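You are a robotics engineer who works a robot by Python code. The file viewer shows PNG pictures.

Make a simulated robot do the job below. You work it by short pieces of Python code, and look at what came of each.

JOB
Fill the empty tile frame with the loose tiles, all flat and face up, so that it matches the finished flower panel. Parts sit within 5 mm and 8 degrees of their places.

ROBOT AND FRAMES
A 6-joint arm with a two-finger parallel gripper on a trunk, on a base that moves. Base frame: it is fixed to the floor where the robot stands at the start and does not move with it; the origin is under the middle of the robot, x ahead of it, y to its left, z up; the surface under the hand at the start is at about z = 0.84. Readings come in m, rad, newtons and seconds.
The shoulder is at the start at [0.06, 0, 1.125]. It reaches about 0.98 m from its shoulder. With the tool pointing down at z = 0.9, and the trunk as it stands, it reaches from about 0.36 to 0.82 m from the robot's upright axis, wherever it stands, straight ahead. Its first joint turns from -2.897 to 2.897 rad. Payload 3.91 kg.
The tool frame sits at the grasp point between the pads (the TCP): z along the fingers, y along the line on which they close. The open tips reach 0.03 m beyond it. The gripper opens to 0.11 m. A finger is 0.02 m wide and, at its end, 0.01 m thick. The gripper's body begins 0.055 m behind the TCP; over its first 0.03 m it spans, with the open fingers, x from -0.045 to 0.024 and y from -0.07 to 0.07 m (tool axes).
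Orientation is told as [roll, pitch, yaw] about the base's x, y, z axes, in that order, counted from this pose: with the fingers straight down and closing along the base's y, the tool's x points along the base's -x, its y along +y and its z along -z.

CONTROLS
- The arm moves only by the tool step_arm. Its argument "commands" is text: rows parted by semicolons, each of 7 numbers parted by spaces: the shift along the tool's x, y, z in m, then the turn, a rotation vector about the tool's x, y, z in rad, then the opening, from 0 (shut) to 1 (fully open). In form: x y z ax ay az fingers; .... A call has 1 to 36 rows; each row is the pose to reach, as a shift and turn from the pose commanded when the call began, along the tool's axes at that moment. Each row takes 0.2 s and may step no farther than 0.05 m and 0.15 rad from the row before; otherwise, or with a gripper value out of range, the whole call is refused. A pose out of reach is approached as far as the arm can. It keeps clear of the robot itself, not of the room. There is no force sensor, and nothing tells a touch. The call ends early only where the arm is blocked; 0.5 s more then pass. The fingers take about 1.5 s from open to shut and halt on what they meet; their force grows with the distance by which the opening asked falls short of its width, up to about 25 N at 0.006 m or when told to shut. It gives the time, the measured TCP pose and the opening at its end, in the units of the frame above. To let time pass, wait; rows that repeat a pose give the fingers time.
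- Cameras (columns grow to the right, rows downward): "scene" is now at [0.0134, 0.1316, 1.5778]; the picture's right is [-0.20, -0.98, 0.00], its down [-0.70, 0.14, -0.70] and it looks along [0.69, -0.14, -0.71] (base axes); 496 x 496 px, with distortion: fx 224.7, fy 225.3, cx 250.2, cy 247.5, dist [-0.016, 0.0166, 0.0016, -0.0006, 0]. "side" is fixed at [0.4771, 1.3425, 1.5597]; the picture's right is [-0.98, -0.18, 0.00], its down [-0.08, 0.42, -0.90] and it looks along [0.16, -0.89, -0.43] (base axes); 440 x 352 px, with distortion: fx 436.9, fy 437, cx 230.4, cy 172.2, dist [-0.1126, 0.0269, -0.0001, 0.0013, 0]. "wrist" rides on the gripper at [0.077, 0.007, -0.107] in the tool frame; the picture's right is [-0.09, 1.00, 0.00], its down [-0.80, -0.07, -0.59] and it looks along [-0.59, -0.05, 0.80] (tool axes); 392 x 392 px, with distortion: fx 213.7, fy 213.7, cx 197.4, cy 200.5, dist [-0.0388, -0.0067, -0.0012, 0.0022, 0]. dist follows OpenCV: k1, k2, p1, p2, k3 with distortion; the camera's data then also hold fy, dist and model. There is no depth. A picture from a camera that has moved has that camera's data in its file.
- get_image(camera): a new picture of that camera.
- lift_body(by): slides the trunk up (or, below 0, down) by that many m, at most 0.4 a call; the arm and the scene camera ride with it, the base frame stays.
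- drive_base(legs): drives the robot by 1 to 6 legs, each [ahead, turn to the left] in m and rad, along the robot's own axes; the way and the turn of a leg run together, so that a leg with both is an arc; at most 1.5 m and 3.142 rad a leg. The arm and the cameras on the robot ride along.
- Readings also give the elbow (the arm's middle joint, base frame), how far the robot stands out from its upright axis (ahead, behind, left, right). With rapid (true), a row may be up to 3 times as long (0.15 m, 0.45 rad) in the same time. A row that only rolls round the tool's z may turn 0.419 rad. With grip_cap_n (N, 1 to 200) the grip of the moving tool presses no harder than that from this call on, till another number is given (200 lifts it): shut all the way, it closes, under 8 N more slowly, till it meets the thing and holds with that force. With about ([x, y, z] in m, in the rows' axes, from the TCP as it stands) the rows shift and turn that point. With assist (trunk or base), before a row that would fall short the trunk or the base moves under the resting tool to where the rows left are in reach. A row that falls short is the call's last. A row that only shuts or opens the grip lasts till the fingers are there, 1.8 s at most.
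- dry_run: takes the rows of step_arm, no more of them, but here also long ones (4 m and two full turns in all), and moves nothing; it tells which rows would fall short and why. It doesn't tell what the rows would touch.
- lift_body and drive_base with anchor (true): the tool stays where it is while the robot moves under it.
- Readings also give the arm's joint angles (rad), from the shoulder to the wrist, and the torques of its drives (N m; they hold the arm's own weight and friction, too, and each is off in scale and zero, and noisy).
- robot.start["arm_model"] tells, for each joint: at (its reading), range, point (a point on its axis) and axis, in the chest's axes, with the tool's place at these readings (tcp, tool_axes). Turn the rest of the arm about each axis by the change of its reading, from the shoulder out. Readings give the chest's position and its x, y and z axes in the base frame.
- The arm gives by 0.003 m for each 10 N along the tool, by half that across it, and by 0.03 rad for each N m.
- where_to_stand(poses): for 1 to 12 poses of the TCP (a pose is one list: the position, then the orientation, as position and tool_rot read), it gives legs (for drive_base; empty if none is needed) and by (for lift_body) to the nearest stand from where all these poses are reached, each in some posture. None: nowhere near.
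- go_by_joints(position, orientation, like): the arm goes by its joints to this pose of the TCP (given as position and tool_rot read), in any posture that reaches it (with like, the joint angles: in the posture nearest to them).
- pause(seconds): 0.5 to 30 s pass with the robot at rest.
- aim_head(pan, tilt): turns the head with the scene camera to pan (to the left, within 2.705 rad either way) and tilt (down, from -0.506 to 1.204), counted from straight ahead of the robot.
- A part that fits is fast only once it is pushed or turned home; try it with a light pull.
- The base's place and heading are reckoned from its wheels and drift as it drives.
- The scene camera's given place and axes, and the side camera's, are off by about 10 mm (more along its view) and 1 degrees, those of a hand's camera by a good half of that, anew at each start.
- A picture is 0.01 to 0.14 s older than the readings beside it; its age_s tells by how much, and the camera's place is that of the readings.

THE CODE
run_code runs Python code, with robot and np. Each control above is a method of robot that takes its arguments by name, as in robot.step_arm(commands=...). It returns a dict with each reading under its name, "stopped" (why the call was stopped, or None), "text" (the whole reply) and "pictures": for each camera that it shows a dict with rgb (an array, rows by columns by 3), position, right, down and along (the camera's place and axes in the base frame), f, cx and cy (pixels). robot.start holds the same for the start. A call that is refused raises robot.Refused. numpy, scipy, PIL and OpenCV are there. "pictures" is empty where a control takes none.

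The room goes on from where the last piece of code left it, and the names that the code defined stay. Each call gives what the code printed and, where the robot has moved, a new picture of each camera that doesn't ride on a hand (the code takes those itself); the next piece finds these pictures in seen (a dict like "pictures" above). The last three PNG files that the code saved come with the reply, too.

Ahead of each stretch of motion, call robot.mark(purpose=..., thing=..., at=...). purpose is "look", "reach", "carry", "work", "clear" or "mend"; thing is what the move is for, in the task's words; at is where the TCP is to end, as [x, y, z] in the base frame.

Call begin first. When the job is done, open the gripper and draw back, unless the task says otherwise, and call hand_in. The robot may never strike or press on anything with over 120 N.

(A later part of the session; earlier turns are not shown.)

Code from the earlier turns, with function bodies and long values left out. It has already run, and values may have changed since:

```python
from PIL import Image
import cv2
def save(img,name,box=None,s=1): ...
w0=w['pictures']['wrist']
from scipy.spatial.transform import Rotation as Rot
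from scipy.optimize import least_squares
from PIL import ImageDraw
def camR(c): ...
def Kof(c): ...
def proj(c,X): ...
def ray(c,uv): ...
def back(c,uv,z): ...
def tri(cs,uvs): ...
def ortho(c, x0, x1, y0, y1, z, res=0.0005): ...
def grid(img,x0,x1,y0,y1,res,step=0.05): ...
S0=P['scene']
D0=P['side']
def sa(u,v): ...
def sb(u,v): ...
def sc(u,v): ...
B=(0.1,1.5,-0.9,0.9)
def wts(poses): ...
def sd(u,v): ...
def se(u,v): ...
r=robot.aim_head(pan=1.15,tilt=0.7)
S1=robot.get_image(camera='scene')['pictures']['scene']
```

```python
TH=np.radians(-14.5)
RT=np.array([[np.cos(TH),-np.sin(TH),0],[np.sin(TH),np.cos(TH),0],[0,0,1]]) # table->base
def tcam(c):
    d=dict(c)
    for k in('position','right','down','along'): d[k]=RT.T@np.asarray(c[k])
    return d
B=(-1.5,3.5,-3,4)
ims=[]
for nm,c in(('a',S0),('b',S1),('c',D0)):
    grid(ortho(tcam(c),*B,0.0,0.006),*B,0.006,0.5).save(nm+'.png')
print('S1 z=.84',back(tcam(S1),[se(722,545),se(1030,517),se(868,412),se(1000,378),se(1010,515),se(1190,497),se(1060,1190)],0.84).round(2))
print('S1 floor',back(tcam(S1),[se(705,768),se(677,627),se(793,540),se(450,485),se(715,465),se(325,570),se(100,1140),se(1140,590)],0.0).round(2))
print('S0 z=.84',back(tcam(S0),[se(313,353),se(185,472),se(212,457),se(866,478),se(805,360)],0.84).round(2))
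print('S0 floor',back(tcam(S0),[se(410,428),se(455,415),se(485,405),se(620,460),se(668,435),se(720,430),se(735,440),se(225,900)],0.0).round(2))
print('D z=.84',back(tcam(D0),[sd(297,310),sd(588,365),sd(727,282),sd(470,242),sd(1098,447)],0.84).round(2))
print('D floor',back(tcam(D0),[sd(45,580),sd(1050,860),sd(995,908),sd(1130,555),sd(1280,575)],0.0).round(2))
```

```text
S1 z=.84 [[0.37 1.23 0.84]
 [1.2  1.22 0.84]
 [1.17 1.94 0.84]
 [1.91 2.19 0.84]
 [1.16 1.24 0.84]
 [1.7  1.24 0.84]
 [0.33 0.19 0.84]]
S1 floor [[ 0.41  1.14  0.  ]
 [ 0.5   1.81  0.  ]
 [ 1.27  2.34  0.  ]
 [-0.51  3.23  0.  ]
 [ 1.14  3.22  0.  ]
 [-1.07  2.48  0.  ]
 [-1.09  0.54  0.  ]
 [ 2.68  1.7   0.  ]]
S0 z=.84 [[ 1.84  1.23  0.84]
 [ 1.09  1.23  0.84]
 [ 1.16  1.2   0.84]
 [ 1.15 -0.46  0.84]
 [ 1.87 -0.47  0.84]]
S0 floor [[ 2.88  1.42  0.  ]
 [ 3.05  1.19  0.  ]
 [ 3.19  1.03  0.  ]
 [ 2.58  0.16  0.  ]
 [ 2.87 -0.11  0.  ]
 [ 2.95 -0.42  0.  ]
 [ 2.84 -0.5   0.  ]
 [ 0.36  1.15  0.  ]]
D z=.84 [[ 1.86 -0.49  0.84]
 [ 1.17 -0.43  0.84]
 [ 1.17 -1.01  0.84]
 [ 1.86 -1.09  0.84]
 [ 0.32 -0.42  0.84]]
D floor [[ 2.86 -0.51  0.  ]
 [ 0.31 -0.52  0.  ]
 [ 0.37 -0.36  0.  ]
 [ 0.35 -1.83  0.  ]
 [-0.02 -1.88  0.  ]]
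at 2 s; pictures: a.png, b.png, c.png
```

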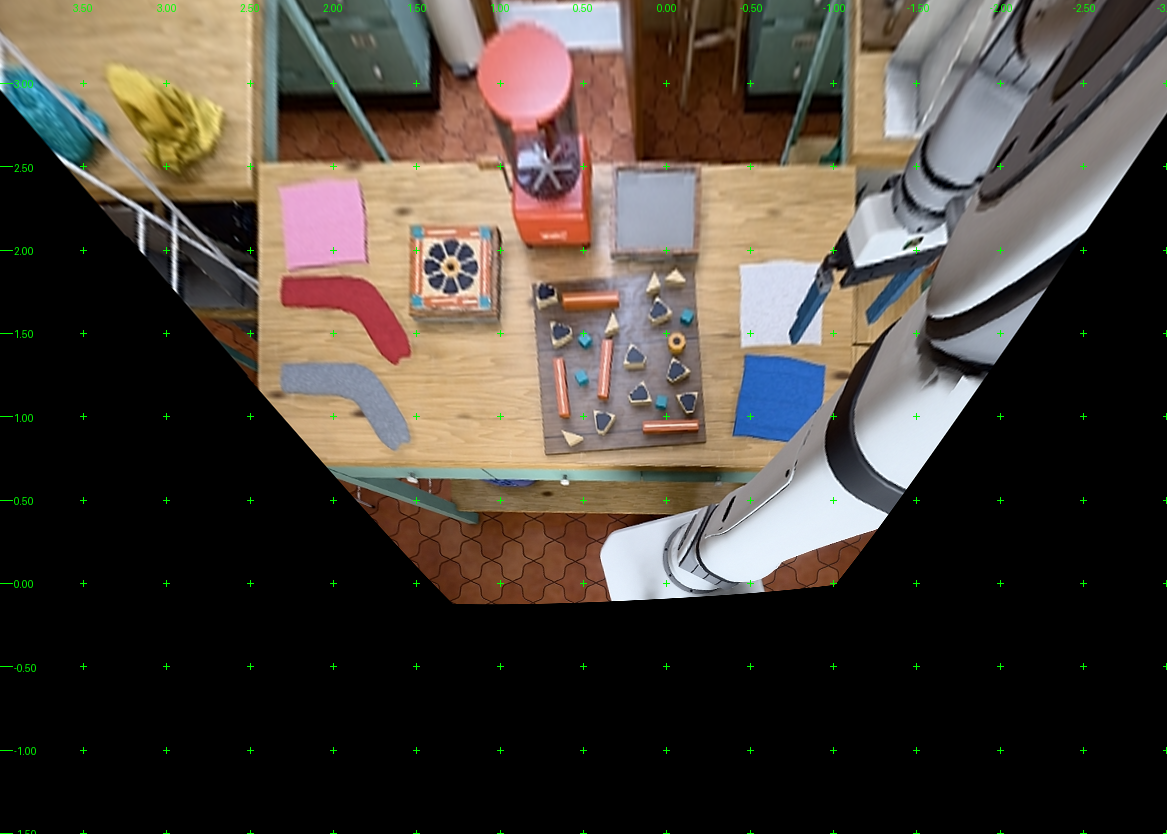

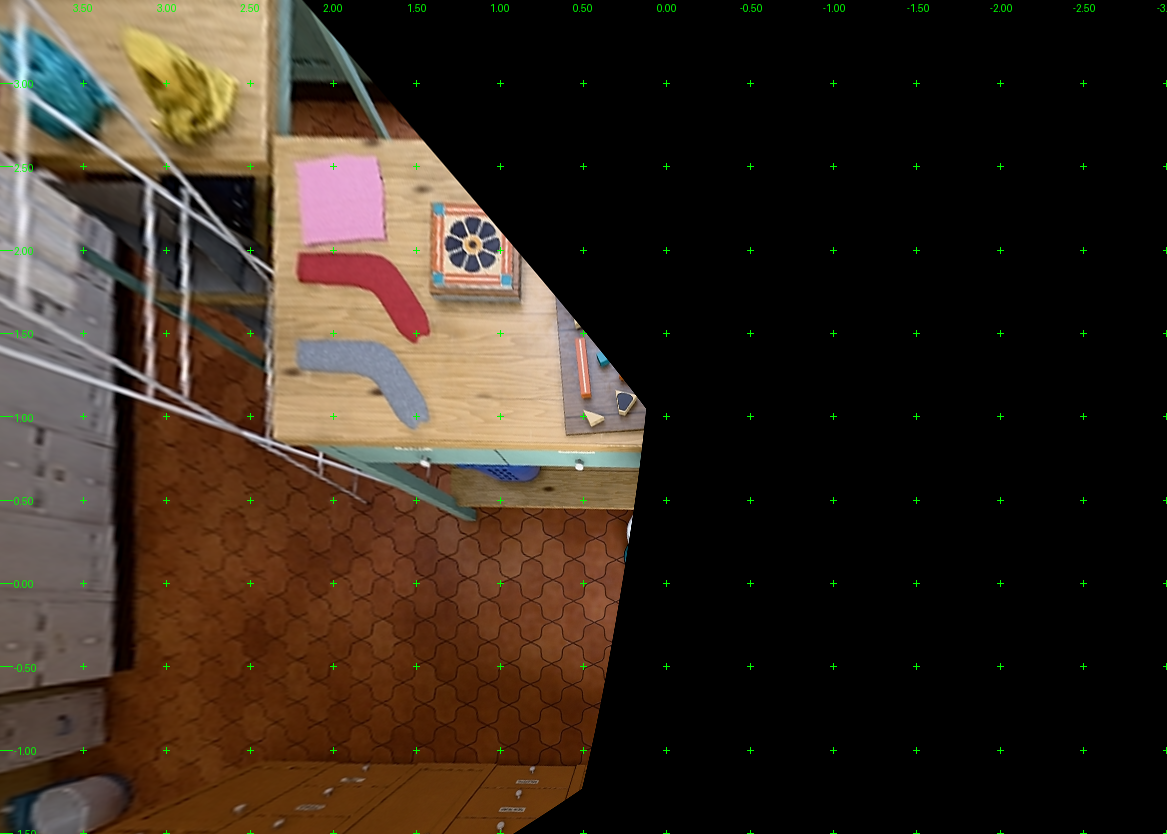

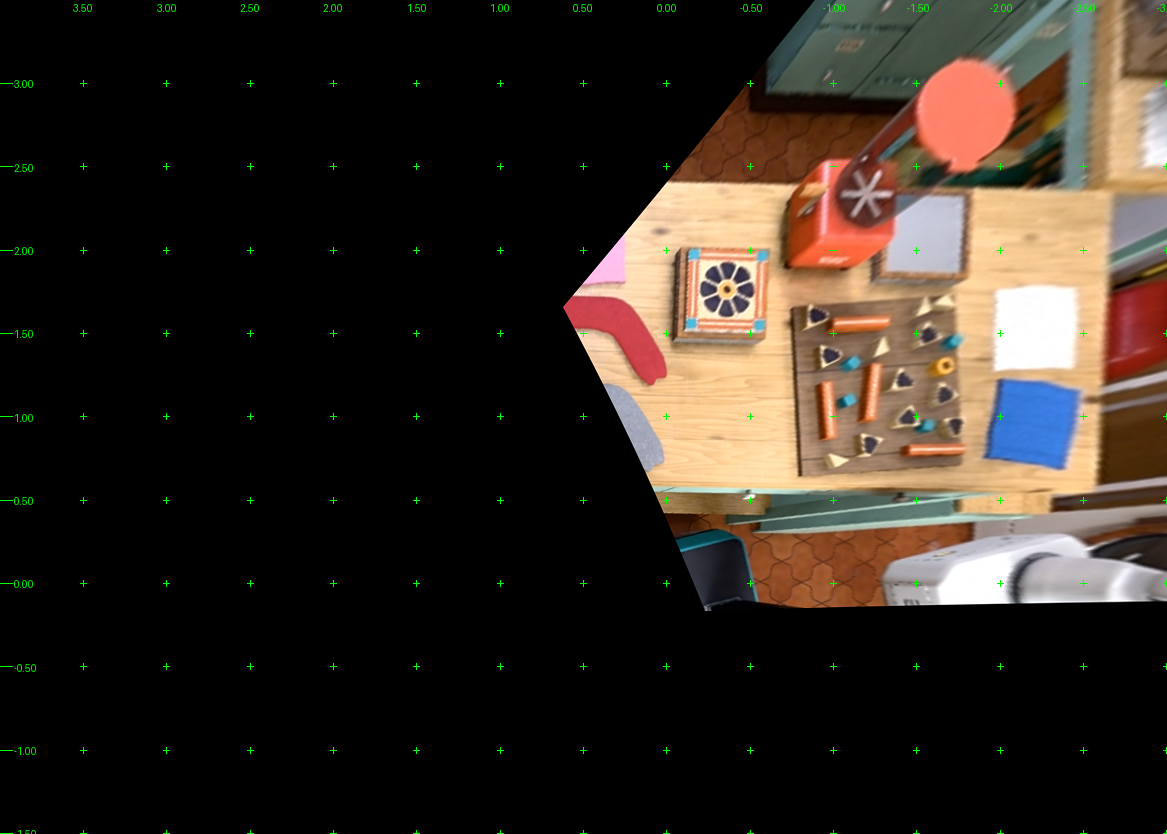

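```python
import time
R0=np.diag([-1.,1,-1])
def Rof(rpy): return Rot.from_euler('xyz',rpy).as_matrix()@R0
def rpy_of(R): return Rot.from_matrix(R@R0).as_euler('xyz')
def Rz(a): return Rot.from_euler('z',a).as_matrix()
def Rt(yaw,tilt=0.):  # yaw about the vertical, tilt about the closing axis (+: fingers point ahead)
    return Rz(yaw)@Rot.from_euler('y',-tilt).as_matrix()@R0
ST=dict(p=np.array(r['position']),R=Rof(r['tool_rot']),g=1.0,last=r)
def rowstr(poses):
    out=[]
    for p,R,g in poses:
        d=ST['R'].T@(np.asarray(p)-ST['p']); a=Rot.from_matrix(ST['R'].T@R).as_rotvec()
        out.append(' '.join(f'{x:.5f}' for x in (*d,*a,g)))
    return '; '.join(out)
def dry(poses):
    try: return robot.dry_run(commands=rowstr(poses))['text']
    except robot.Refused as e: return 'REF '+str(e)
for x,y,yaw in [(0.81,0,0),(0.82,0,0),(0.83,0,0),(0.82,0,1.57),(0.82,0,-1.57),(0.36,0,0),(0.33,0,0),(0.31,0,1.57),(0.33,0,1.57),(0.31,0,-1.57),(0.34,0,2.6)]:
    print(x,y,yaw,dry([((0.5,0,1.0),Rt(yaw),1),((x,y,0.95),Rt(yaw),1),((x,y,0.89),Rt(yaw),1)]))
for x,t in [(0.88,0.3),(0.89,0.3),(0.90,0.35),(0.92,0.45)]:
    print(x,t,dry([((0.5,0,1.0),Rt(0,t),1),((x,0,0.95),Rt(0,t),1),((x,0,0.89),Rt(0,t),1)]))
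```

```text
0.81 0 0 every row is in reach
0.82 0 0 every row is in reach
0.83 0 0 every row is in reach
0.82 0 1.57 every row is in reach
0.82 0 -1.57 every row is in reach
0.36 0 0 every row is in reach
0.33 0 0 would fall short: row 2, 3 (row 2: joint 3 at its end (1 is at the shoulder); short by 0.024 m and 0.0 rad; the last pose is in reach with the trunk moved by -0.15 m; with assist the robot looks for a place from which the rows are in reach)
0.31 0 1.57 would fall short: row 2, 3 (row 2: joint 3 at its end (1 is at the shoulder); short by 0.044 m and 0.0 rad; the last pose is in reach with the trunk moved by -0.2 m; with assist the robot looks for a place from which the rows are in reach)
0.33 0 1.57 would fall short: row 2, 3 (row 2: joint 3 at its end (1 is at the shoulder); short by 0.024 m and 0.0 rad; the last pose is in reach with the trunk moved by -0.15 m; with assist the robot looks for a place from which the rows are in reach)
0.31 0 -1.57 would fall short: row 2, 3 (row 2: joint 3 at its end (1 is at the shoulder); short by 0.044 m and 0.0 rad; the last pose is in reach with the trunk moved by -0.2 m; with assist the robot looks for a place from which the rows are in reach)
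0.34 0 2.6 would fall short: row 2, 3 (row 2: joint 3 at its end (1 is at the shoulder); short by 0.014 m and 0.0 rad; the last pose is in reach with the trunk moved by -0.15 m; with assist the robot looks for a place from which the rows are in reach)
0.88 0.3 every row is in reach
0.89 0.3 every row is in reach
0.9 0.35 every row is in reach
0.92 0.45 every row is in reach
at 2 s; pictures: scene, side
```

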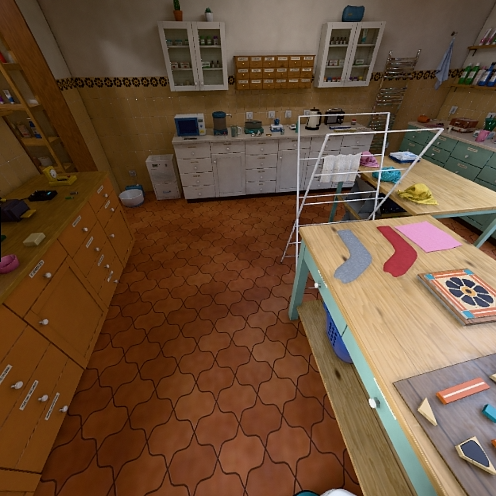

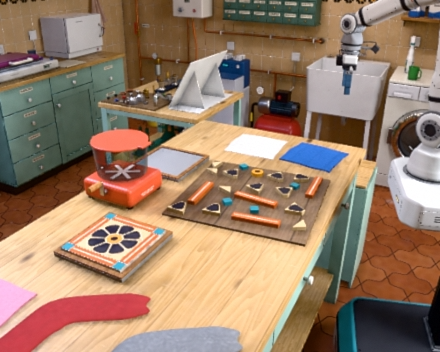

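```python
from scipy.spatial.transform import Slerp
import pickle
LOG=[]   # wrist pictures with poses
def upd(r):
    ST['last']=r; ST['pm']=np.array(r['position']); ST['Rm']=Rof(r['tool_rot']); ST['w']=r['width']
upd(r)
def plan(wps,v=0.04,w=0.13,ease=True,gstep=0.14):
    # wps: list of (p,R,g); rounded polyline sampled into rows
    P=[ST['p']]+[np.asarray(a[0],float) for a in wps]; R=[ST['R']]+[a[1] for a in wps]; G=[ST['g']]+[a[2] for a in wps]
    L=[max(np.linalg.norm(P[i+1]-P[i])/v,np.linalg.norm(Rot.from_matrix(R[i].T@R[i+1]).as_rotvec())/w,abs(G[i+1]-G[i])/gstep,1e-3) for i in range(len(wps))]
    c=np.r_[0,np.cumsum(L)]; T=c[-1]
    n=int(np.ceil(T+(1 if ease and T>1.5 else 0)))
    n=max(n,1)
    wt=np.ones(n)
    if ease and n>2: wt[0]=0.5; wt[-1]=0.5
    s=np.cumsum(wt)/wt.sum()*T; s=np.minimum(s,T)
    sl=Slerp(c,Rot.from_matrix(np.array(R)))
    P=np.array(P)
    return [(np.array([np.interp(t,c,P[:,k]) for k in range(3)]),sl(t).as_matrix(),float(np.interp(t,c,G))) for t in s]
def run(rows,**kw):
    for i in range(0,len(rows),36):
        ch=rows[i:i+36]
        r=robot.step_arm(commands=rowstr(ch),**kw)
        ST['p'],ST['R'],ST['g']=np.array(ch[-1][0]),ch[-1][1],ch[-1][2]
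        upd(r)
        if r['stopped']:
            print('STOPPED',r['stopped'],r['text']); ST['p'],ST['R']=ST['pm'].copy(),ST['Rm'].copy(); raise RuntimeError('stopped')
    return r
def rep():
    e=ST['pm']-ST['p']; a=Rot.from_matrix(ST['Rm']@ST['R'].T).as_rotvec(); l=ST['last']
    print('t',l['clock'],'p',ST['pm'],'rpy',l['tool_rot'],'err mm',(e*1000).round(1),'mrad',(a*1000).round(1),'w',ST['w'],'base',l['robot x, y, heading'],'chest z',l['chest position'][2],'q',l['joint angles'])
def snap(tag=''):
    c=robot.get_image(camera='wrist')['pictures']['wrist']
    c['p']=ST['pm'].copy(); c['R']=ST['Rm'].copy(); c['w']=ST['w']; c['tag']=tag; c['pc']=ST['p'].copy(); c['Rc']=ST['R'].copy(); c['q']=ST['last']['joint angles']
    LOG.append(c); pickle.dump(c,open(f'w{len(LOG)-1}.pk','wb')); return c
w0['p']=np.array(robot.start['position']); w0['R']=Rof(robot.start['tool_rot']); w0['w']=0.1097; w0['tag']='start'; LOG.append(w0)
robot.mark(purpose='reach',thing='nearest orange strip tile',at=[0.425,-0.045,0.89])
robot.aim_head(pan=-0.2,tilt=0.8)
r=run(plan([((0.40,-0.13,1.09),Rt(0.35),0.8)])); rep(); c=snap('in1'); print(r['text']); print(r['pictures'].keys())
save(c['rgb'],'a.png',None,2.5)
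```

```text
t 5.3 p [ 0.399  -0.1291  1.0875] rpy [-0.003, 0.004, 0.348] err mm [-1.   0.9 -2.5] mrad [-4.2  2.7 -2. ] w 0.088 base [-0.0003, -0.0011, 0.002] chest z 1.1267 q [0.363, 0.077, 0.0, 2.251, -0.005, 0.812, -0.709]
clock: 5.3
position: [0.399, -0.1291, 1.0875]
tool_rot: [-0.003, 0.004, 0.348]
width: 0.088
joint angles: [0.363, 0.077, 0.0, 2.251, -0.005, 0.812, -0.709]
joint torques: [0.03, -11.37, -0.51, -6.15, 0.13, 0.04, 0.06]
elbow: [0.1249, -0.0254, 1.5201]
joints allow a turn about the tool's z of: [3.665, -2.269]
trunk travel left (down, up): [-0.55, 0.06]
robot x, y, heading: [-0.0003, -0.0011, 0.002]
stands out: [0.456, 0.26, 0.263, 0.263]
chest position: [0.0001, -0.0013, 1.1267]
chest axes: [[1.0, 0.0, 0.0], [0.0, 1.0, 0.0001], [0.0, -0.0001, 1.0]]
head pan, tilt: [-0.199, 0.799]
dict_keys([])
at 5 s; pictures: scene, side, a.png
```

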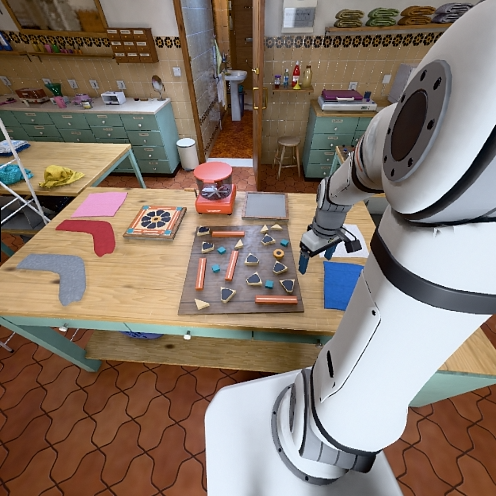

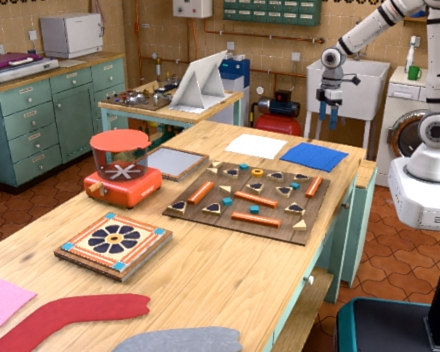

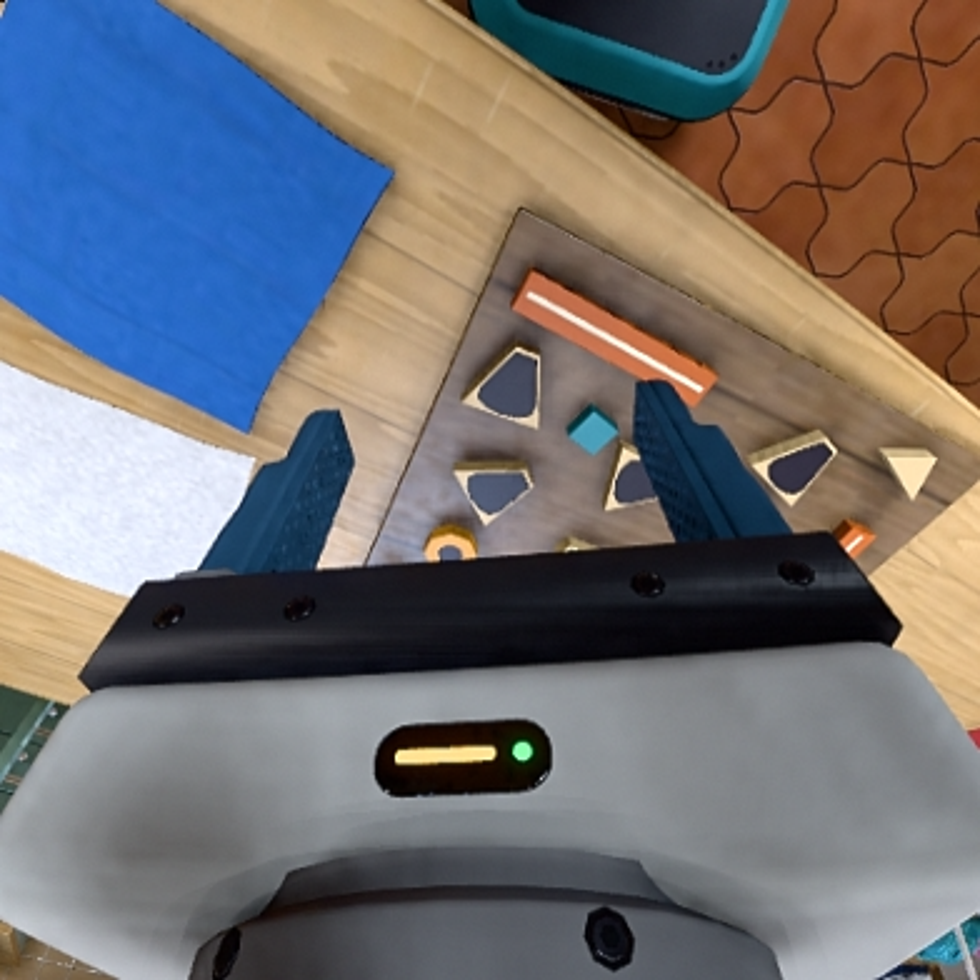

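```python
r=run(plan([((0.418,-0.075,1.0),Rt(0.95),0.62)])); rep(); c=snap('in2')
save(c['rgb'],'a.png',None,2.5)
r=run(plan([((0.422,-0.042,0.925),Rt(1.38),0.42)])); rep(); c=snap('in3')
save(c['rgb'],'b.png',None,2.5)
for c in LOG:
    print(c['tag'], (c['R'].T@(c['position']-c['p'])).round(4), Rot.from_matrix(camR(c)@c['R']).as_rotvec().round(4))
```

```text
t 7.4 p [ 0.4173 -0.0754  1.0004] rpy [-0.005, 0.004, 0.954] err mm [-0.7 -0.4  0.4] mrad [-6.2 -1.8  4. ] w 0.068 base [-0.0003, -0.0011, 0.002] chest z 1.1266 q [0.204, 0.262, 0.0, 2.332, -0.009, 0.546, -1.152]
t 8.8 p [ 0.4232 -0.0403  0.9252] rpy [0.004, 0.002, 1.386] err mm [1.2 1.7 0.2] mrad [-1.2  4.3  6. ] w 0.0463 base [-0.0003, -0.0011, 0.002] chest z 1.1267 q [0.113, 0.452, 0.0, 2.358, -0.003, 0.333, -1.496]
start [ 0.0779  0.0065 -0.1058] [ 0.4824  0.5256 -1.5956]
in1 [ 0.0772  0.005  -0.107 ] [ 0.4814  0.5277 -1.5955]
in2 [ 0.0766  0.0065 -0.1067] [ 0.4827  0.5265 -1.5978]
in3 [ 0.0804  0.0077 -0.1069] [ 0.4813  0.5276 -1.596 ]
at 9 s; pictures: scene, side, a.png, b.png
```

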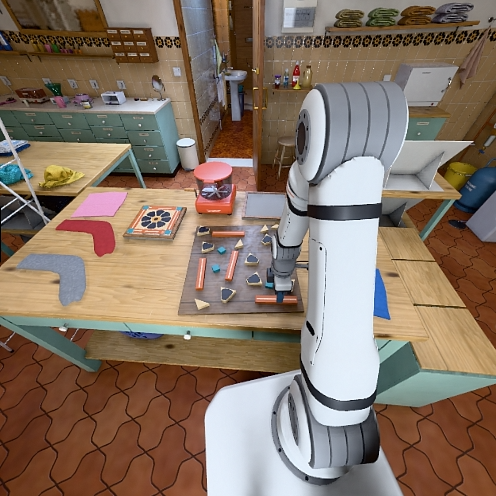

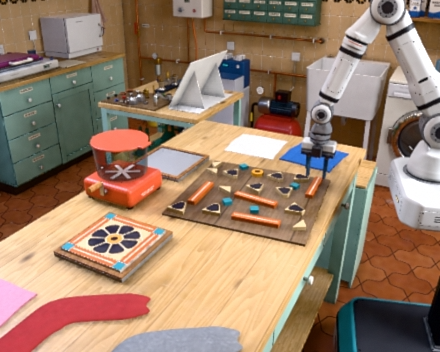

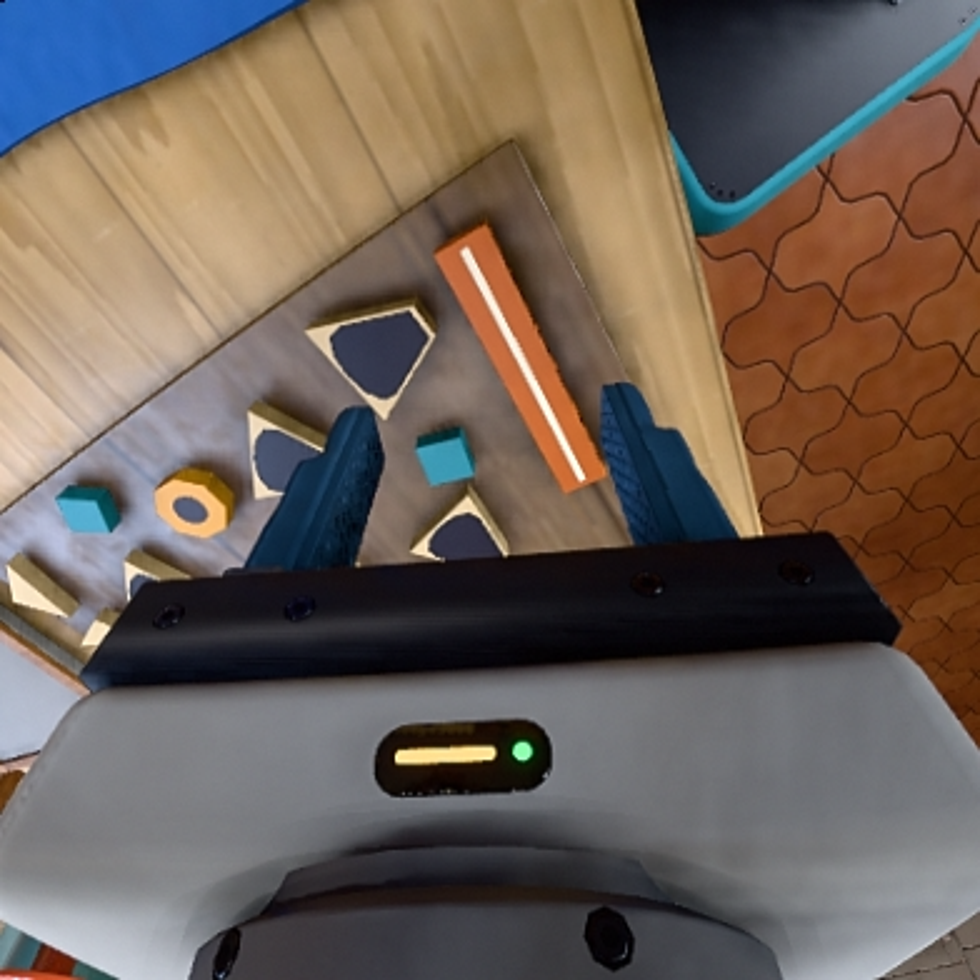

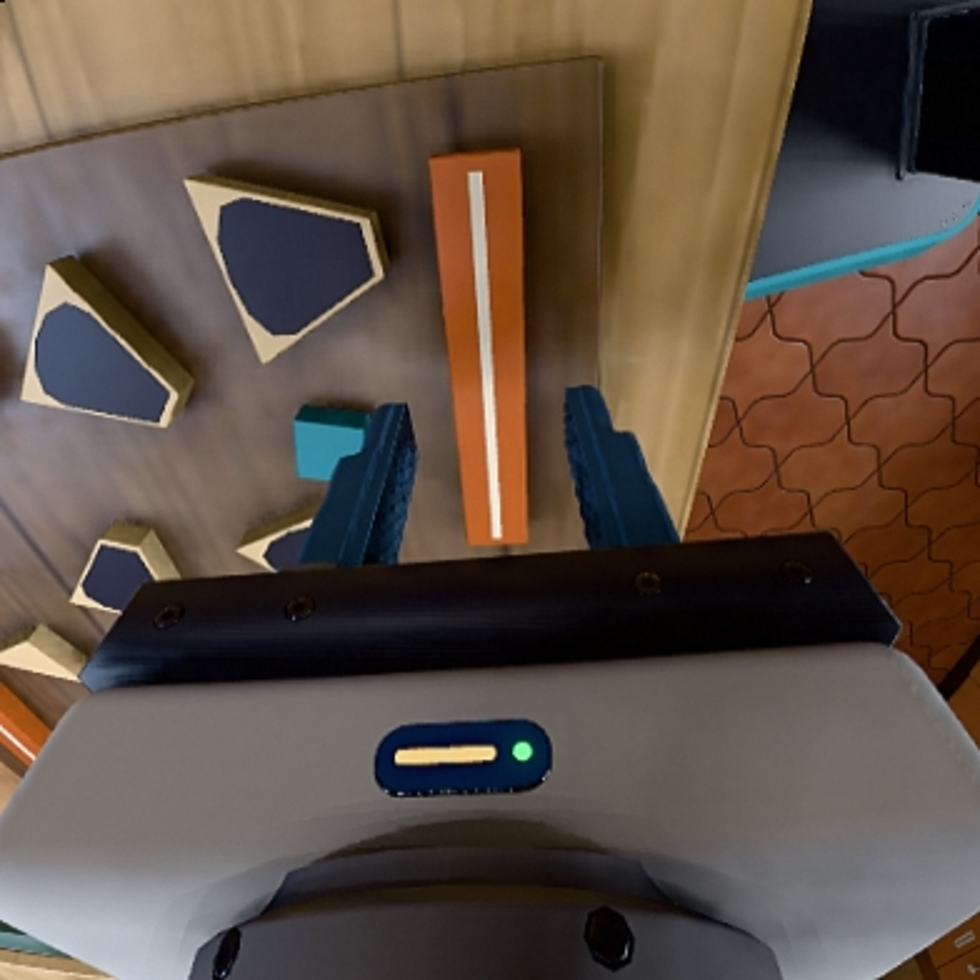

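```python
AM=robot.start['arm_model']
def fk(q,chest):
    T=np.eye(4)
    for i in range(7):
        ax=np.array(AM['axis'][i],float)
        if np.linalg.norm(ax)<0.5: continue
        ax/=np.linalg.norm(ax); pt=np.array(AM['point'][i]); Rr=Rot.from_rotvec(ax*(q[i]-AM['at'][i])).as_matrix()
        M=np.eye(4); M[:3,:3]=Rr; M[:3,3]=pt-Rr@pt; T=T@M
    return T[:3,:3]@np.array(AM['tcp'])+T[:3,3]+chest, T[:3,:3]@np.array(AM['tool_axes']).T
Rm_=Rot.from_matrix([camR(c)@c['R'] for c in LOG]).mean().as_matrix()
for c in LOG:
    Rtool=camR(c).T@Rm_; ptool=c['position']-Rtool@np.array([0.077,0.007,-0.107])
    q=c.get('q',robot.start['joint angles'])
    pf,Rf=fk(q,np.array([0.0001,-0.0012,1.1266]))
    print(c['tag'],'cam->tcp',ptool.round(4),rpy_of(Rtool).round(4),'| read',c['p'],'| fk',pf.round(4),rpy_of(Rf).round(4),'| cmd',c.get('pc'))
c=robot.get_image(camera='wrist'); print(c['text'],c['taken']); c=c['pictures']['wrist']; print(c['position'],LOG[-1]['position'],np.abs(c['rgb'].astype(int)-LOG[-1]['rgb']).mean())
save(LOG[-1]['rgb'],'a.png',(110,140,290,240),7)
save(LOG[0]['rgb'],'b.png',(70,140,350,240),4.5)
save(LOG[-1]['rgb'],'c.png',(0,40,230,200),5)
```

```text
start cam->tcp [ 0.3397 -0.2414  1.1853] [0.0008 0.0014 0.    ] | read [ 0.3407 -0.2411  1.1865] | fk [ 0.3402 -0.2431  1.1886] [-0.001  -0.0012 -0.0002] | cmd None
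in1 cam->tcp [ 0.3995 -0.1311  1.0875] [-0.004   0.0038  0.3484] | read [ 0.399  -0.1291  1.0875] | fk [ 0.3997 -0.1311  1.091 ] [-0.0038  0.0011  0.3493] | cmd [ 0.4  -0.13  1.09]
in2 cam->tcp [ 0.4179 -0.0754  1.0001] [-0.0039  0.0038  0.9527] | read [ 0.4173 -0.0754  1.0004] | fk [ 0.4177 -0.0763  1.0022] [-0.0033  0.0036  0.9556] | cmd [ 0.418 -0.075  1.   ]
in3 cam->tcp [ 0.422  -0.0435  0.9251] [0.0031 0.002  1.3859] | read [ 0.4232 -0.0403  0.9252] | fk [ 0.4224 -0.0426  0.9276] [1.3000e-03 1.0000e-03 1.3857e+00] | cmd [ 0.422 -0.042  0.925]
taken 
[ 0.4013 -0.1178  1.0323] [ 0.4013 -0.1178  1.0323] 8.741138674857698
at 9 s; pictures: a.png, b.png, c.png
```

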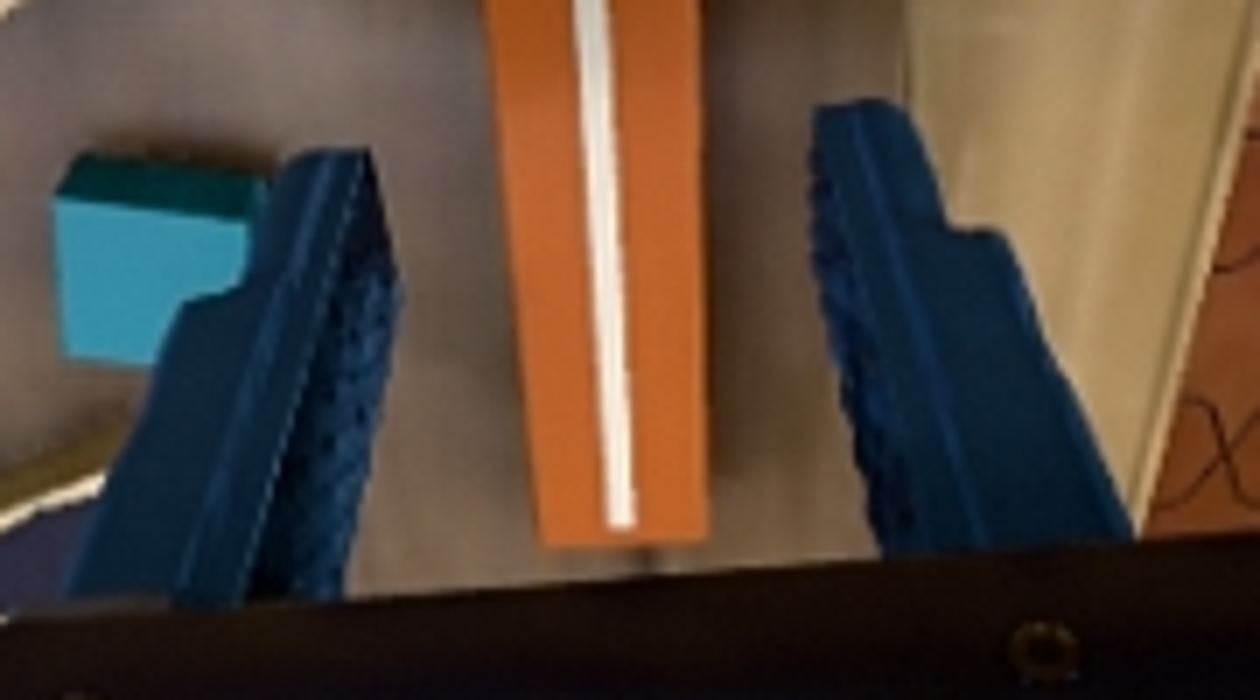

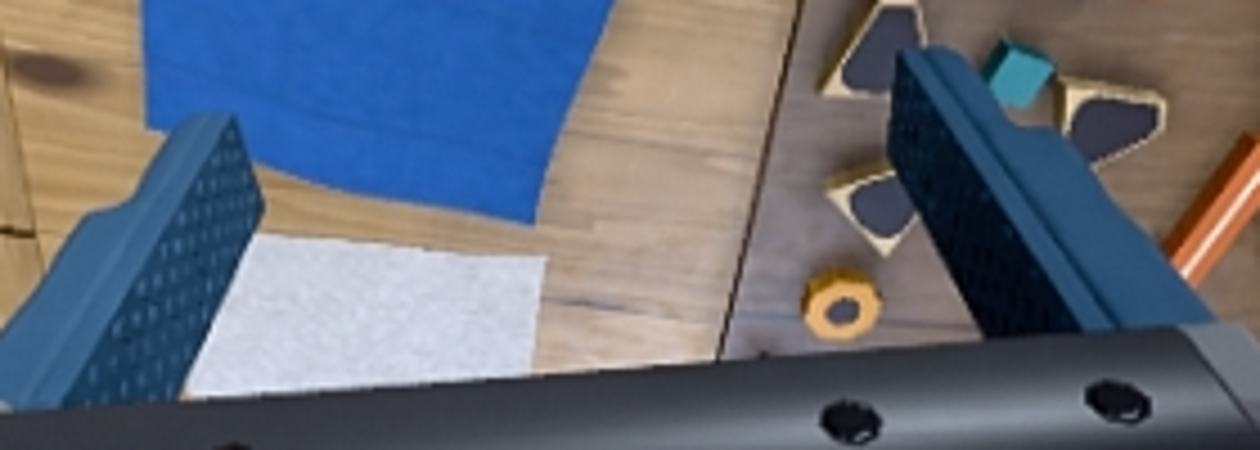

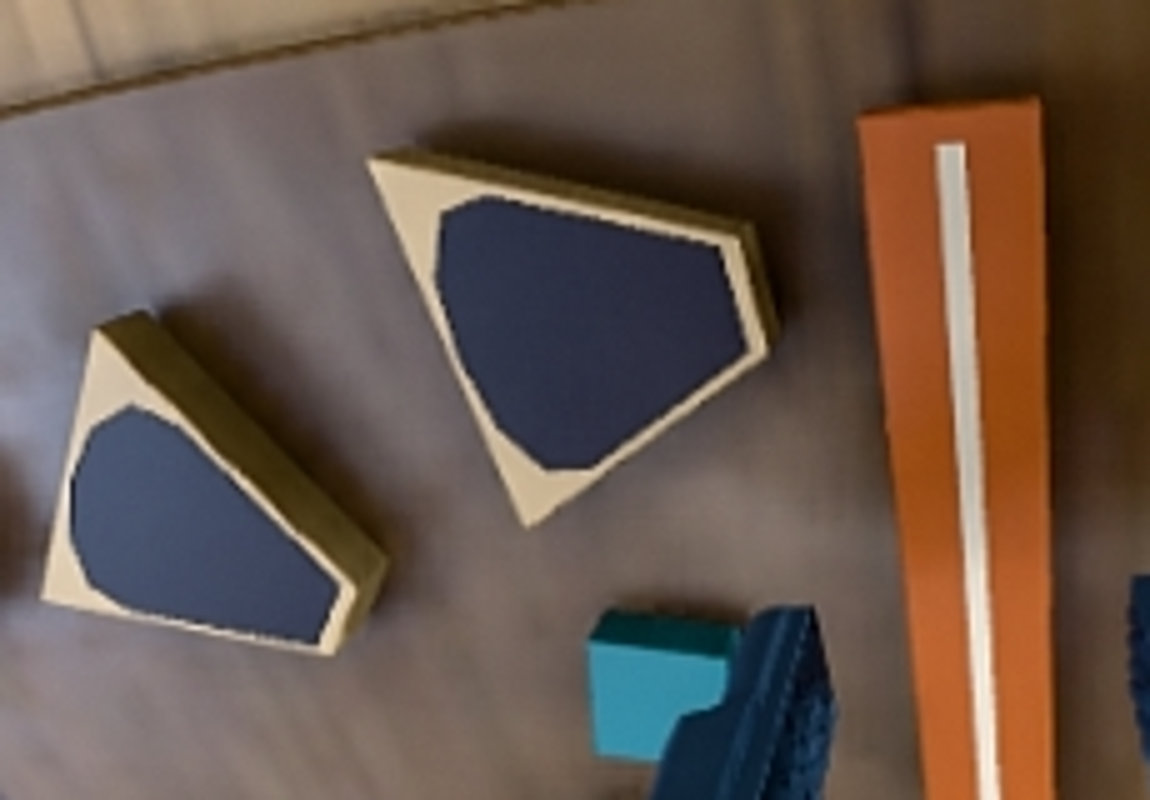

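```python
def cr(u,v,x0,y0,s): return np.array([x0+(u+.5)/s-.5,y0+(v+.5)/s-.5])
RM0=Rm_.copy(); TM0=np.array([0.077,0.007,-0.107])   # nominal mount: cam<-tool rotation, camera place in tool
def toolpose(c):
    Rtool=camR(c).T@RM0; return c['position']-Rtool@TM0,Rtool
def cal(c,he,dp=None):
    p,R=toolpose(c)
    if dp is not None: p=p+dp[:3]; R=Rot.from_rotvec(dp[3:]).as_matrix()@R
    M=Rot.from_rotvec(he[3:]).as_matrix()@RM0@R.T
    d=dict(c); d['position']=p+R@(TM0+he[:3]); d['right'],d['down'],d['along']=M
    return d
def toolcam(he):
    d=dict(LOG[0]); M=Rot.from_rotvec(he[3:]).as_matrix()@RM0; d['position']=TM0+he[:3]; d['right'],d['down'],d['along']=M; return d
f5=lambda u,v:cr(u,v,0,40,5); f7=lambda u,v:cr(u,v,110,140,7); f45=lambda u,v:cr(u,v,70,140,4.5)
obs={'p1a':{3:f5(368,158),2:sc(305,331),1:sc(460,400),0:sc(629,403)},
'p1b':{3:f5(527,527),2:sc(384,418),1:sc(538,428)},
'p1c':{3:f5(737,238),2:sc(416,307)},'p1d':{3:f5(768,352),2:sc(435,334)},
'p2a':{3:f5(96,329),2:sc(246,412),1:sc(453,470),0:sc(633,455)},
'p2b':{3:f5(42,598),2:sc(254,498),1:sc(485,525),0:sc(668,491)},
'p2c':{3:f5(355,586),1:sc(527,471)},'p2d':{3:f5(331,656),1:sc(534,488)},
's1':{3:f5(950,143),2:sc(465,248),1:sc(529,294),0:sc(665,305)},
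's2':{3:f7(622,527),2:sc(582,480),1:sc(702,390),0:sc(822,332)},
'ctr':{0:sc(644,522),2:sc(188,509)},
'bc':{3:sc(603,57),2:sc(513,140),1:sc(521,208),0:sc(641,251)}}
fing=[((.01,-.0463/2,.03),f7(368,148)),((-.01,-.0463/2,.03),f7(402,285)),((.01,.0463/2,.03),f7(815,107)),((-.01,.0463/2,.03),f7(810,245)),
((.01,-.055,.03),f45(232,113)),((-.01,-.055,.03),f45(266,208)),((.01,.055,.03),f45(897,52)),((-.01,.055,.03),f45(888,152))]
keys=list(obs)
X0=np.array([tri([LOG[i] for i in obs[k]],list(obs[k].values()))[0] for k in keys])
def res(x,wf):
    he=x[:6]; X=x[6:].reshape(-1,3); cs=[cal(c,he) for c in LOG[:4]]; o=[]
    for j,k in enumerate(keys):
        for i,uv in obs[k].items(): o+=list(proj(cs[i],X[j])-uv)
    tc=toolcam(he)
    for Pf,uv in fing: o+=list((proj(tc,Pf)-uv)*wf)
    o+=list(he[:3]/0.006*0.4)+list(he[3:]/0.01*0.4)
    return np.array(o)
for wf in(0,1):
    s=least_squares(res,np.r_[np.zeros(6),X0.ravel()],args=(wf,))
    print('wf',wf,'he',s.x[:6].round(4),'rms',np.sqrt(np.mean(s.fun**2)))
    print(np.sqrt(np.diag(np.linalg.inv(s.jac.T@s.jac))[:6]).round(4)*0.4)
    for k,X in zip(keys,s.x[6:].reshape(-1,3)): print(k,X.round(4))
    print(np.array([proj(toolcam(s.x[:6]),a)-b for a,b in fing]).round(1).tolist())
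HE=s.x[:6].copy()
```

```text
wf 0 he [-0.0015  0.0003  0.0003 -0.005   0.0064 -0.0337] rms 0.3689410860533712
[0.00152 0.00124 0.00596 0.00472 0.00364 0.0038 ]
p1a [ 0.4916 -0.1309  0.8475]
p1b [ 0.4951 -0.0739  0.8554]
p1c [ 0.439  -0.1038  0.8649]
p1d [ 0.4433 -0.0873  0.8566]
p2a [ 0.5496 -0.1255  0.8481]
p2b [ 0.5941 -0.0905  0.8503]
p2c [ 0.5401 -0.0706  0.8424]
p2d [ 0.5547 -0.0594  0.8417]
s1 [ 0.4075 -0.1048  0.851 ]
s2 [0.4429 0.0298 0.8513]
ctr [ 0.6248 -0.1142  0.8577]
bc [ 0.3645 -0.1208  0.8394]
[[0.6, 4.1], [1.3, 8.1], [2.5, 2.3], [4.1, 7.2], [-1.7, 5.3], [-0.8, 7.0], [5.9, 0.8], [5.4, 3.7]]
wf 1 he [ 0.0002  0.0019 -0.0083  0.0021  0.004  -0.0175] rms 0.6346263314547277
[0.00036 0.00028 0.00036 0.00164 0.00156 0.00192]
p1a [ 0.4905 -0.1298  0.8595]
p1b [ 0.5029 -0.0689  0.8491]
p1c [ 0.4367 -0.1044  0.8816]
p1d [ 0.441  -0.0882  0.8726]
p2a [ 0.549  -0.1237  0.8592]
p2b [ 0.5933 -0.0881  0.8613]
p2c [ 0.5434 -0.0676  0.8469]
p2d [ 0.5562 -0.0567  0.8492]
s1 [ 0.4071 -0.1052  0.8612]
s2 [0.4408 0.0306 0.8601]
ctr [ 0.6226 -0.1112  0.8708]
bc [ 0.3647 -0.1216  0.849 ]
[[0.4, -1.0], [0.6, 2.2], [-1.0, -1.4], [0.5, 2.5], [0.1, -0.7], [0.2, 0.4], [0.1, -2.0], [-0.2, -0.1]]
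at 9 s; pictures: none, as the robot has not moved
```

```python
from scipy.ndimage import map_coordinates, gaussian_filter1d
DIM=dict(L=0.150,W=0.024,Ls=0.139,Ws=0.004,S=0.024,H=0.052,A=0.060,B=0.017,T=0.042,O=0.020,h=0.012)
def loops(t,D):
    if t=='strip':
        a,b=D['L']/2,D['W']/2; c,d=D['Ls']/2,D['Ws']/2
        return [np.array([[a,b],[-a,b],[-a,-b],[a,-b]]),np.array([[c,d],[-c,d],[-c,-d],[c,-d]])]
    if t=='sq': a=D['S']/2; return [np.array([[a,a],[-a,a],[-a,-a],[a,-a]])]
    if t=='petal': # +x: outward (wide end); origin midway between the parallel edges
        a=D['H']/2; return [np.array([[a,D['A']/2],[-a,D['B']/2],[-a,-D['B']/2],[a,-D['A']/2]])]
    if t=='tri': # +x: toward the right-angle apex; origin midway between hypotenuse and apex
        a=D['T']/np.sqrt(2); return [np.array([[a/2,0],[-a/2,a],[-a/2,-a]])]
    if t=='oct':
        k=np.arange(8)*np.pi/4+np.pi/8; return [D['O']/np.cos(np.pi/8)*np.c_[np.cos(k),np.sin(k)]]
CH={'strip':[(1,0,-0.7),(0,0.3,0.7)],'sq':[(-0.8,0.7,0.5)],'petal':[(0.55,0.45,0)],'tri':[(0.55,0.45,0)],'oct':[(0.8,0.4,-0.7)]}
def gmask(c,he=None):
    tc=toolcam(HE if he is None else he); m=np.zeros((392,392),np.uint8)
    body=np.array([[0,282],[28,266],[30,250],[50,228],[345,207],[362,225],[366,255],[392,275],[392,392],[0,392]],np.int32); cv2.fillPoly(m,[body],1)
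    w=c['w']/2
    for s in(-1,1):
        for (y0,y1,z0,z1) in((-0.0008,0.0108,0.0305,-0.05),(-0.0008,0.019,0.008,-0.05)):
            pts=np.array([[x,s*(w+y),z] for x in(-.0105,.0105) for y in(y0,y1) for z in(z0,z1)])
            cv2.fillConvexPoly(m,cv2.convexHull(np.round(proj(tc,pts)).astype(np.int32)),1)
    return cv2.dilate(m,np.ones((5,5),np.uint8))
def w3(o,P2,dz=0):
    c,s=np.cos(o['th']),np.sin(o['th'])
    return np.c_[o['x']+c*P2[:,0]-s*P2[:,1],o['y']+s*P2[:,0]+c*P2[:,1],np.full(len(P2),o['z'])+dz]
def measure(cam,o,D,rng=2.5,mask=None,bottom=False,minG=6,step=2.5):
    # returns rows: loop,edge,t,level,u,v,nu,nv
    img=cam['rgb'].astype(float); out=[]
    if mask is None: mask=gmask(cam)
    for li,lp in enumerate(loops(o['t'],D)):
        ch=img@np.array(CH[o['t']][li],float); n=len(lp)
        for e in range(n):
            a,b=lp[e],lp[(e+1)%n]; dn=np.array([b[1]-a[1],a[0]-b[0]]); dn/=np.linalg.norm(dn)
            A3=w3(o,np.array([(a+b)/2,(a+b)/2+dn])); facing=(cam['position']-A3[0])@(A3[1]-A3[0])>0
            for lev in([0,1] if (bottom and li==0 and facing and o['t'] in('sq','petal','tri')) else [0]):
                dz=-D['h']*lev
                ab=proj(cam,w3(o,np.array([a,b]),dz)); Lp=np.linalg.norm(ab[1]-ab[0])
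                if Lp<2.5 or ab.min()<-500: continue
                m=min(0.45,2.5/Lp); k=int(np.clip(Lp*(1-2*m)/step,1,24)); ts=m+(1-2*m)*(np.arange(k)+.5)/k
                P2=a+(b-a)*ts[:,None]; uv=proj(cam,w3(o,P2,dz)); tg=proj(cam,w3(o,P2+(b-a)*1e-3,dz))-uv; tg/=np.linalg.norm(tg,axis=1)[:,None]
                nn=np.c_[tg[:,1],-tg[:,0]]; sg=np.sign(((proj(cam,w3(o,P2+dn*1e-3,dz))-uv)*nn).sum(1)); nn*=sg[:,None]
                if lev==1 and np.abs(((uv-proj(cam,w3(o,P2)))*nn).sum(1)).mean()<4: continue
                ss=np.arange(-rng-1,rng+1.01,0.25)
                for j in range(k):
                    u,v=uv[j]
                    if not(4<u<387 and 4<v<387) or mask[int(round(v)),int(round(u))]: continue
                    pts=uv[j]+ss[None,:,None]*nn[j]+np.array([-.8,0,.8])[:,None,None]*tg[j]
                    if lev==0: g=-gaussian_filter1d(map_coordinates(ch,[pts[...,1],pts[...,0]],order=1,mode='nearest').mean(0),2.0,order=1)*4
                    else:
                        chb=img@np.array((-1,1,0.) if o['t']=='sq' else (0,1,-1.))
                        g=-gaussian_filter1d(map_coordinates(chb,[pts[...,1],pts[...,0]],order=1,mode='nearest').mean(0),2.5,order=1)*8
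                    i=np.argmax(g[4:-4])+4
                    if g[i]<minG or g[i]<g[i-1] or g[i]<g[i+1]: continue
                    d=ss[i]+0.25*0.5*(g[i-1]-g[i+1])/(g[i-1]-2*g[i]+g[i+1]-1e-9)
                    out.append([li,e,ts[j],lev,*(uv[j]+d*nn[j]),*nn[j]])
    return np.array(out).reshape(-1,8)
def mres(cam,o,D,M):
    lps=loops(o['t'],D); P2=np.zeros((len(M),2))
    for li,lp in enumerate(lps):
        k=M[:,0]==li; e=M[k,1].astype(int); P2[k]=lp[e]+(lp[(e+1)%len(lp)]-lp[e])*M[k,2:3]
    return ((proj(cam,w3(o,P2,-D['h']*M[:,3]))-M[:,4:6])*M[:,6:8]).sum(1)
def draw(cam,objs,name,box=None,s=3,D=None,Ms=None,gain=1):
    D=D or DIM; box=box or (0,0,392,250)
    im=Image.fromarray(np.clip(cam['rgb']*float(gain),0,255).astype(np.uint8)).crop(box); im=im.resize((int(im.width*s),int(im.height*s)),Image.BICUBIC); d=ImageDraw.Draw(im)
    T=lambda uv:[tuple(p) for p in (uv+.5-np.array(box[:2]))*s-.5]
    for o in objs:
        for lp in loops(o['t'],D):
            n=len(lp); pts=np.concatenate([lp[e]+(lp[(e+1)%n]-lp[e])*np.linspace(0,1,6)[:,None] for e in range(n)])
            uv=proj(cam,w3(o,pts))
            if uv.min()>-500: d.line(T(uv),fill=(0,255,0))
    for M in (Ms or []):
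        for p in T(M[:,4:6]): d.point(p,fill=(255,0,255))
    if name: im.save(name)
    return im
# coarse: common plane for the tile tops, per-view corrections
kk=[k for k in keys if k!='bc']
def res2(x):
    he=x[:6]; z=x[6]; dp=x[7:31].reshape(4,6); X=x[31:].reshape(-1,2); cs=[cal(c,he,dp[i]) for i,c in enumerate(LOG[:4])]; o=[]
    for j,k in enumerate(kk):
        for i,uv in obs[k].items(): o+=list(proj(cs[i],[*X[j],z])-uv)
    tc=toolcam(he)
    for Pf,uv in fing: o+=list((proj(tc,Pf)-uv)*0.3)
    o+=list(he[:3]/0.006*0.4)+list(he[3:]/0.01*0.4)+list((dp[:,:3]/0.001*.4).ravel())+list((dp[:,3:]/0.001*.4).ravel())
    return np.array(o)
s=least_squares(res2,np.r_[np.zeros(6),0.855,np.zeros(24),X0[:-1,:2].ravel()])
print(s.x[:7].round(4),s.x[7:31].reshape(4,6).round(4),np.sqrt(np.mean(s.fun**2)))
HE=s.x[:6].copy(); ZT=s.x[6]; DP=s.x[7:31].reshape(4,6).copy(); XY=dict(zip(kk,s.x[31:].reshape(-1,2)))
for a,b in(('p1a','p1b'),('p2a','p2b'),('p1c','p1d'),('p2c','p2d'),('s1','s2'),('p1a','p1c'),('p1b','p1d'),('p2a','p2c'),('p2b','p2d')): print(a,b,np.linalg.norm(XY[a]-XY[b]).round(4))
B=(0.35,0.7,-0.2,0.28)
ims=[grid(ortho(cal(LOG[i],HE,DP[i]),*B,ZT,0.0005),*B,0.0005) for i in (1,2,3)]
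for im,n in zip(ims,'abc'): im.save(n+'.png')
```

```text
[ 6.000e-04  1.900e-03 -8.000e-03  5.000e-03  2.300e-03 -1.240e-02
  8.598e-01] [[ 0.0009 -0.0002  0.0004  0.     -0.0003 -0.0004]
 [-0.0006  0.0003  0.      0.      0.0001  0.0002]
 [-0.0005 -0.0007 -0.0007  0.      0.0003  0.0007]
 [ 0.0001  0.0005  0.0003 -0.0001 -0.0002 -0.0006]] 0.3069594351553175
p1a p1b 0.0587
p2a p2b 0.0587
p1c p1d 0.0165
p2c p2d 0.0175
s1 s2 0.1397
p1a p1c 0.0555
p1b p1d 0.0548
p2a p2c 0.055
p2b p2d 0.0547
at 9 s; pictures: a.png, b.png, c.png
```

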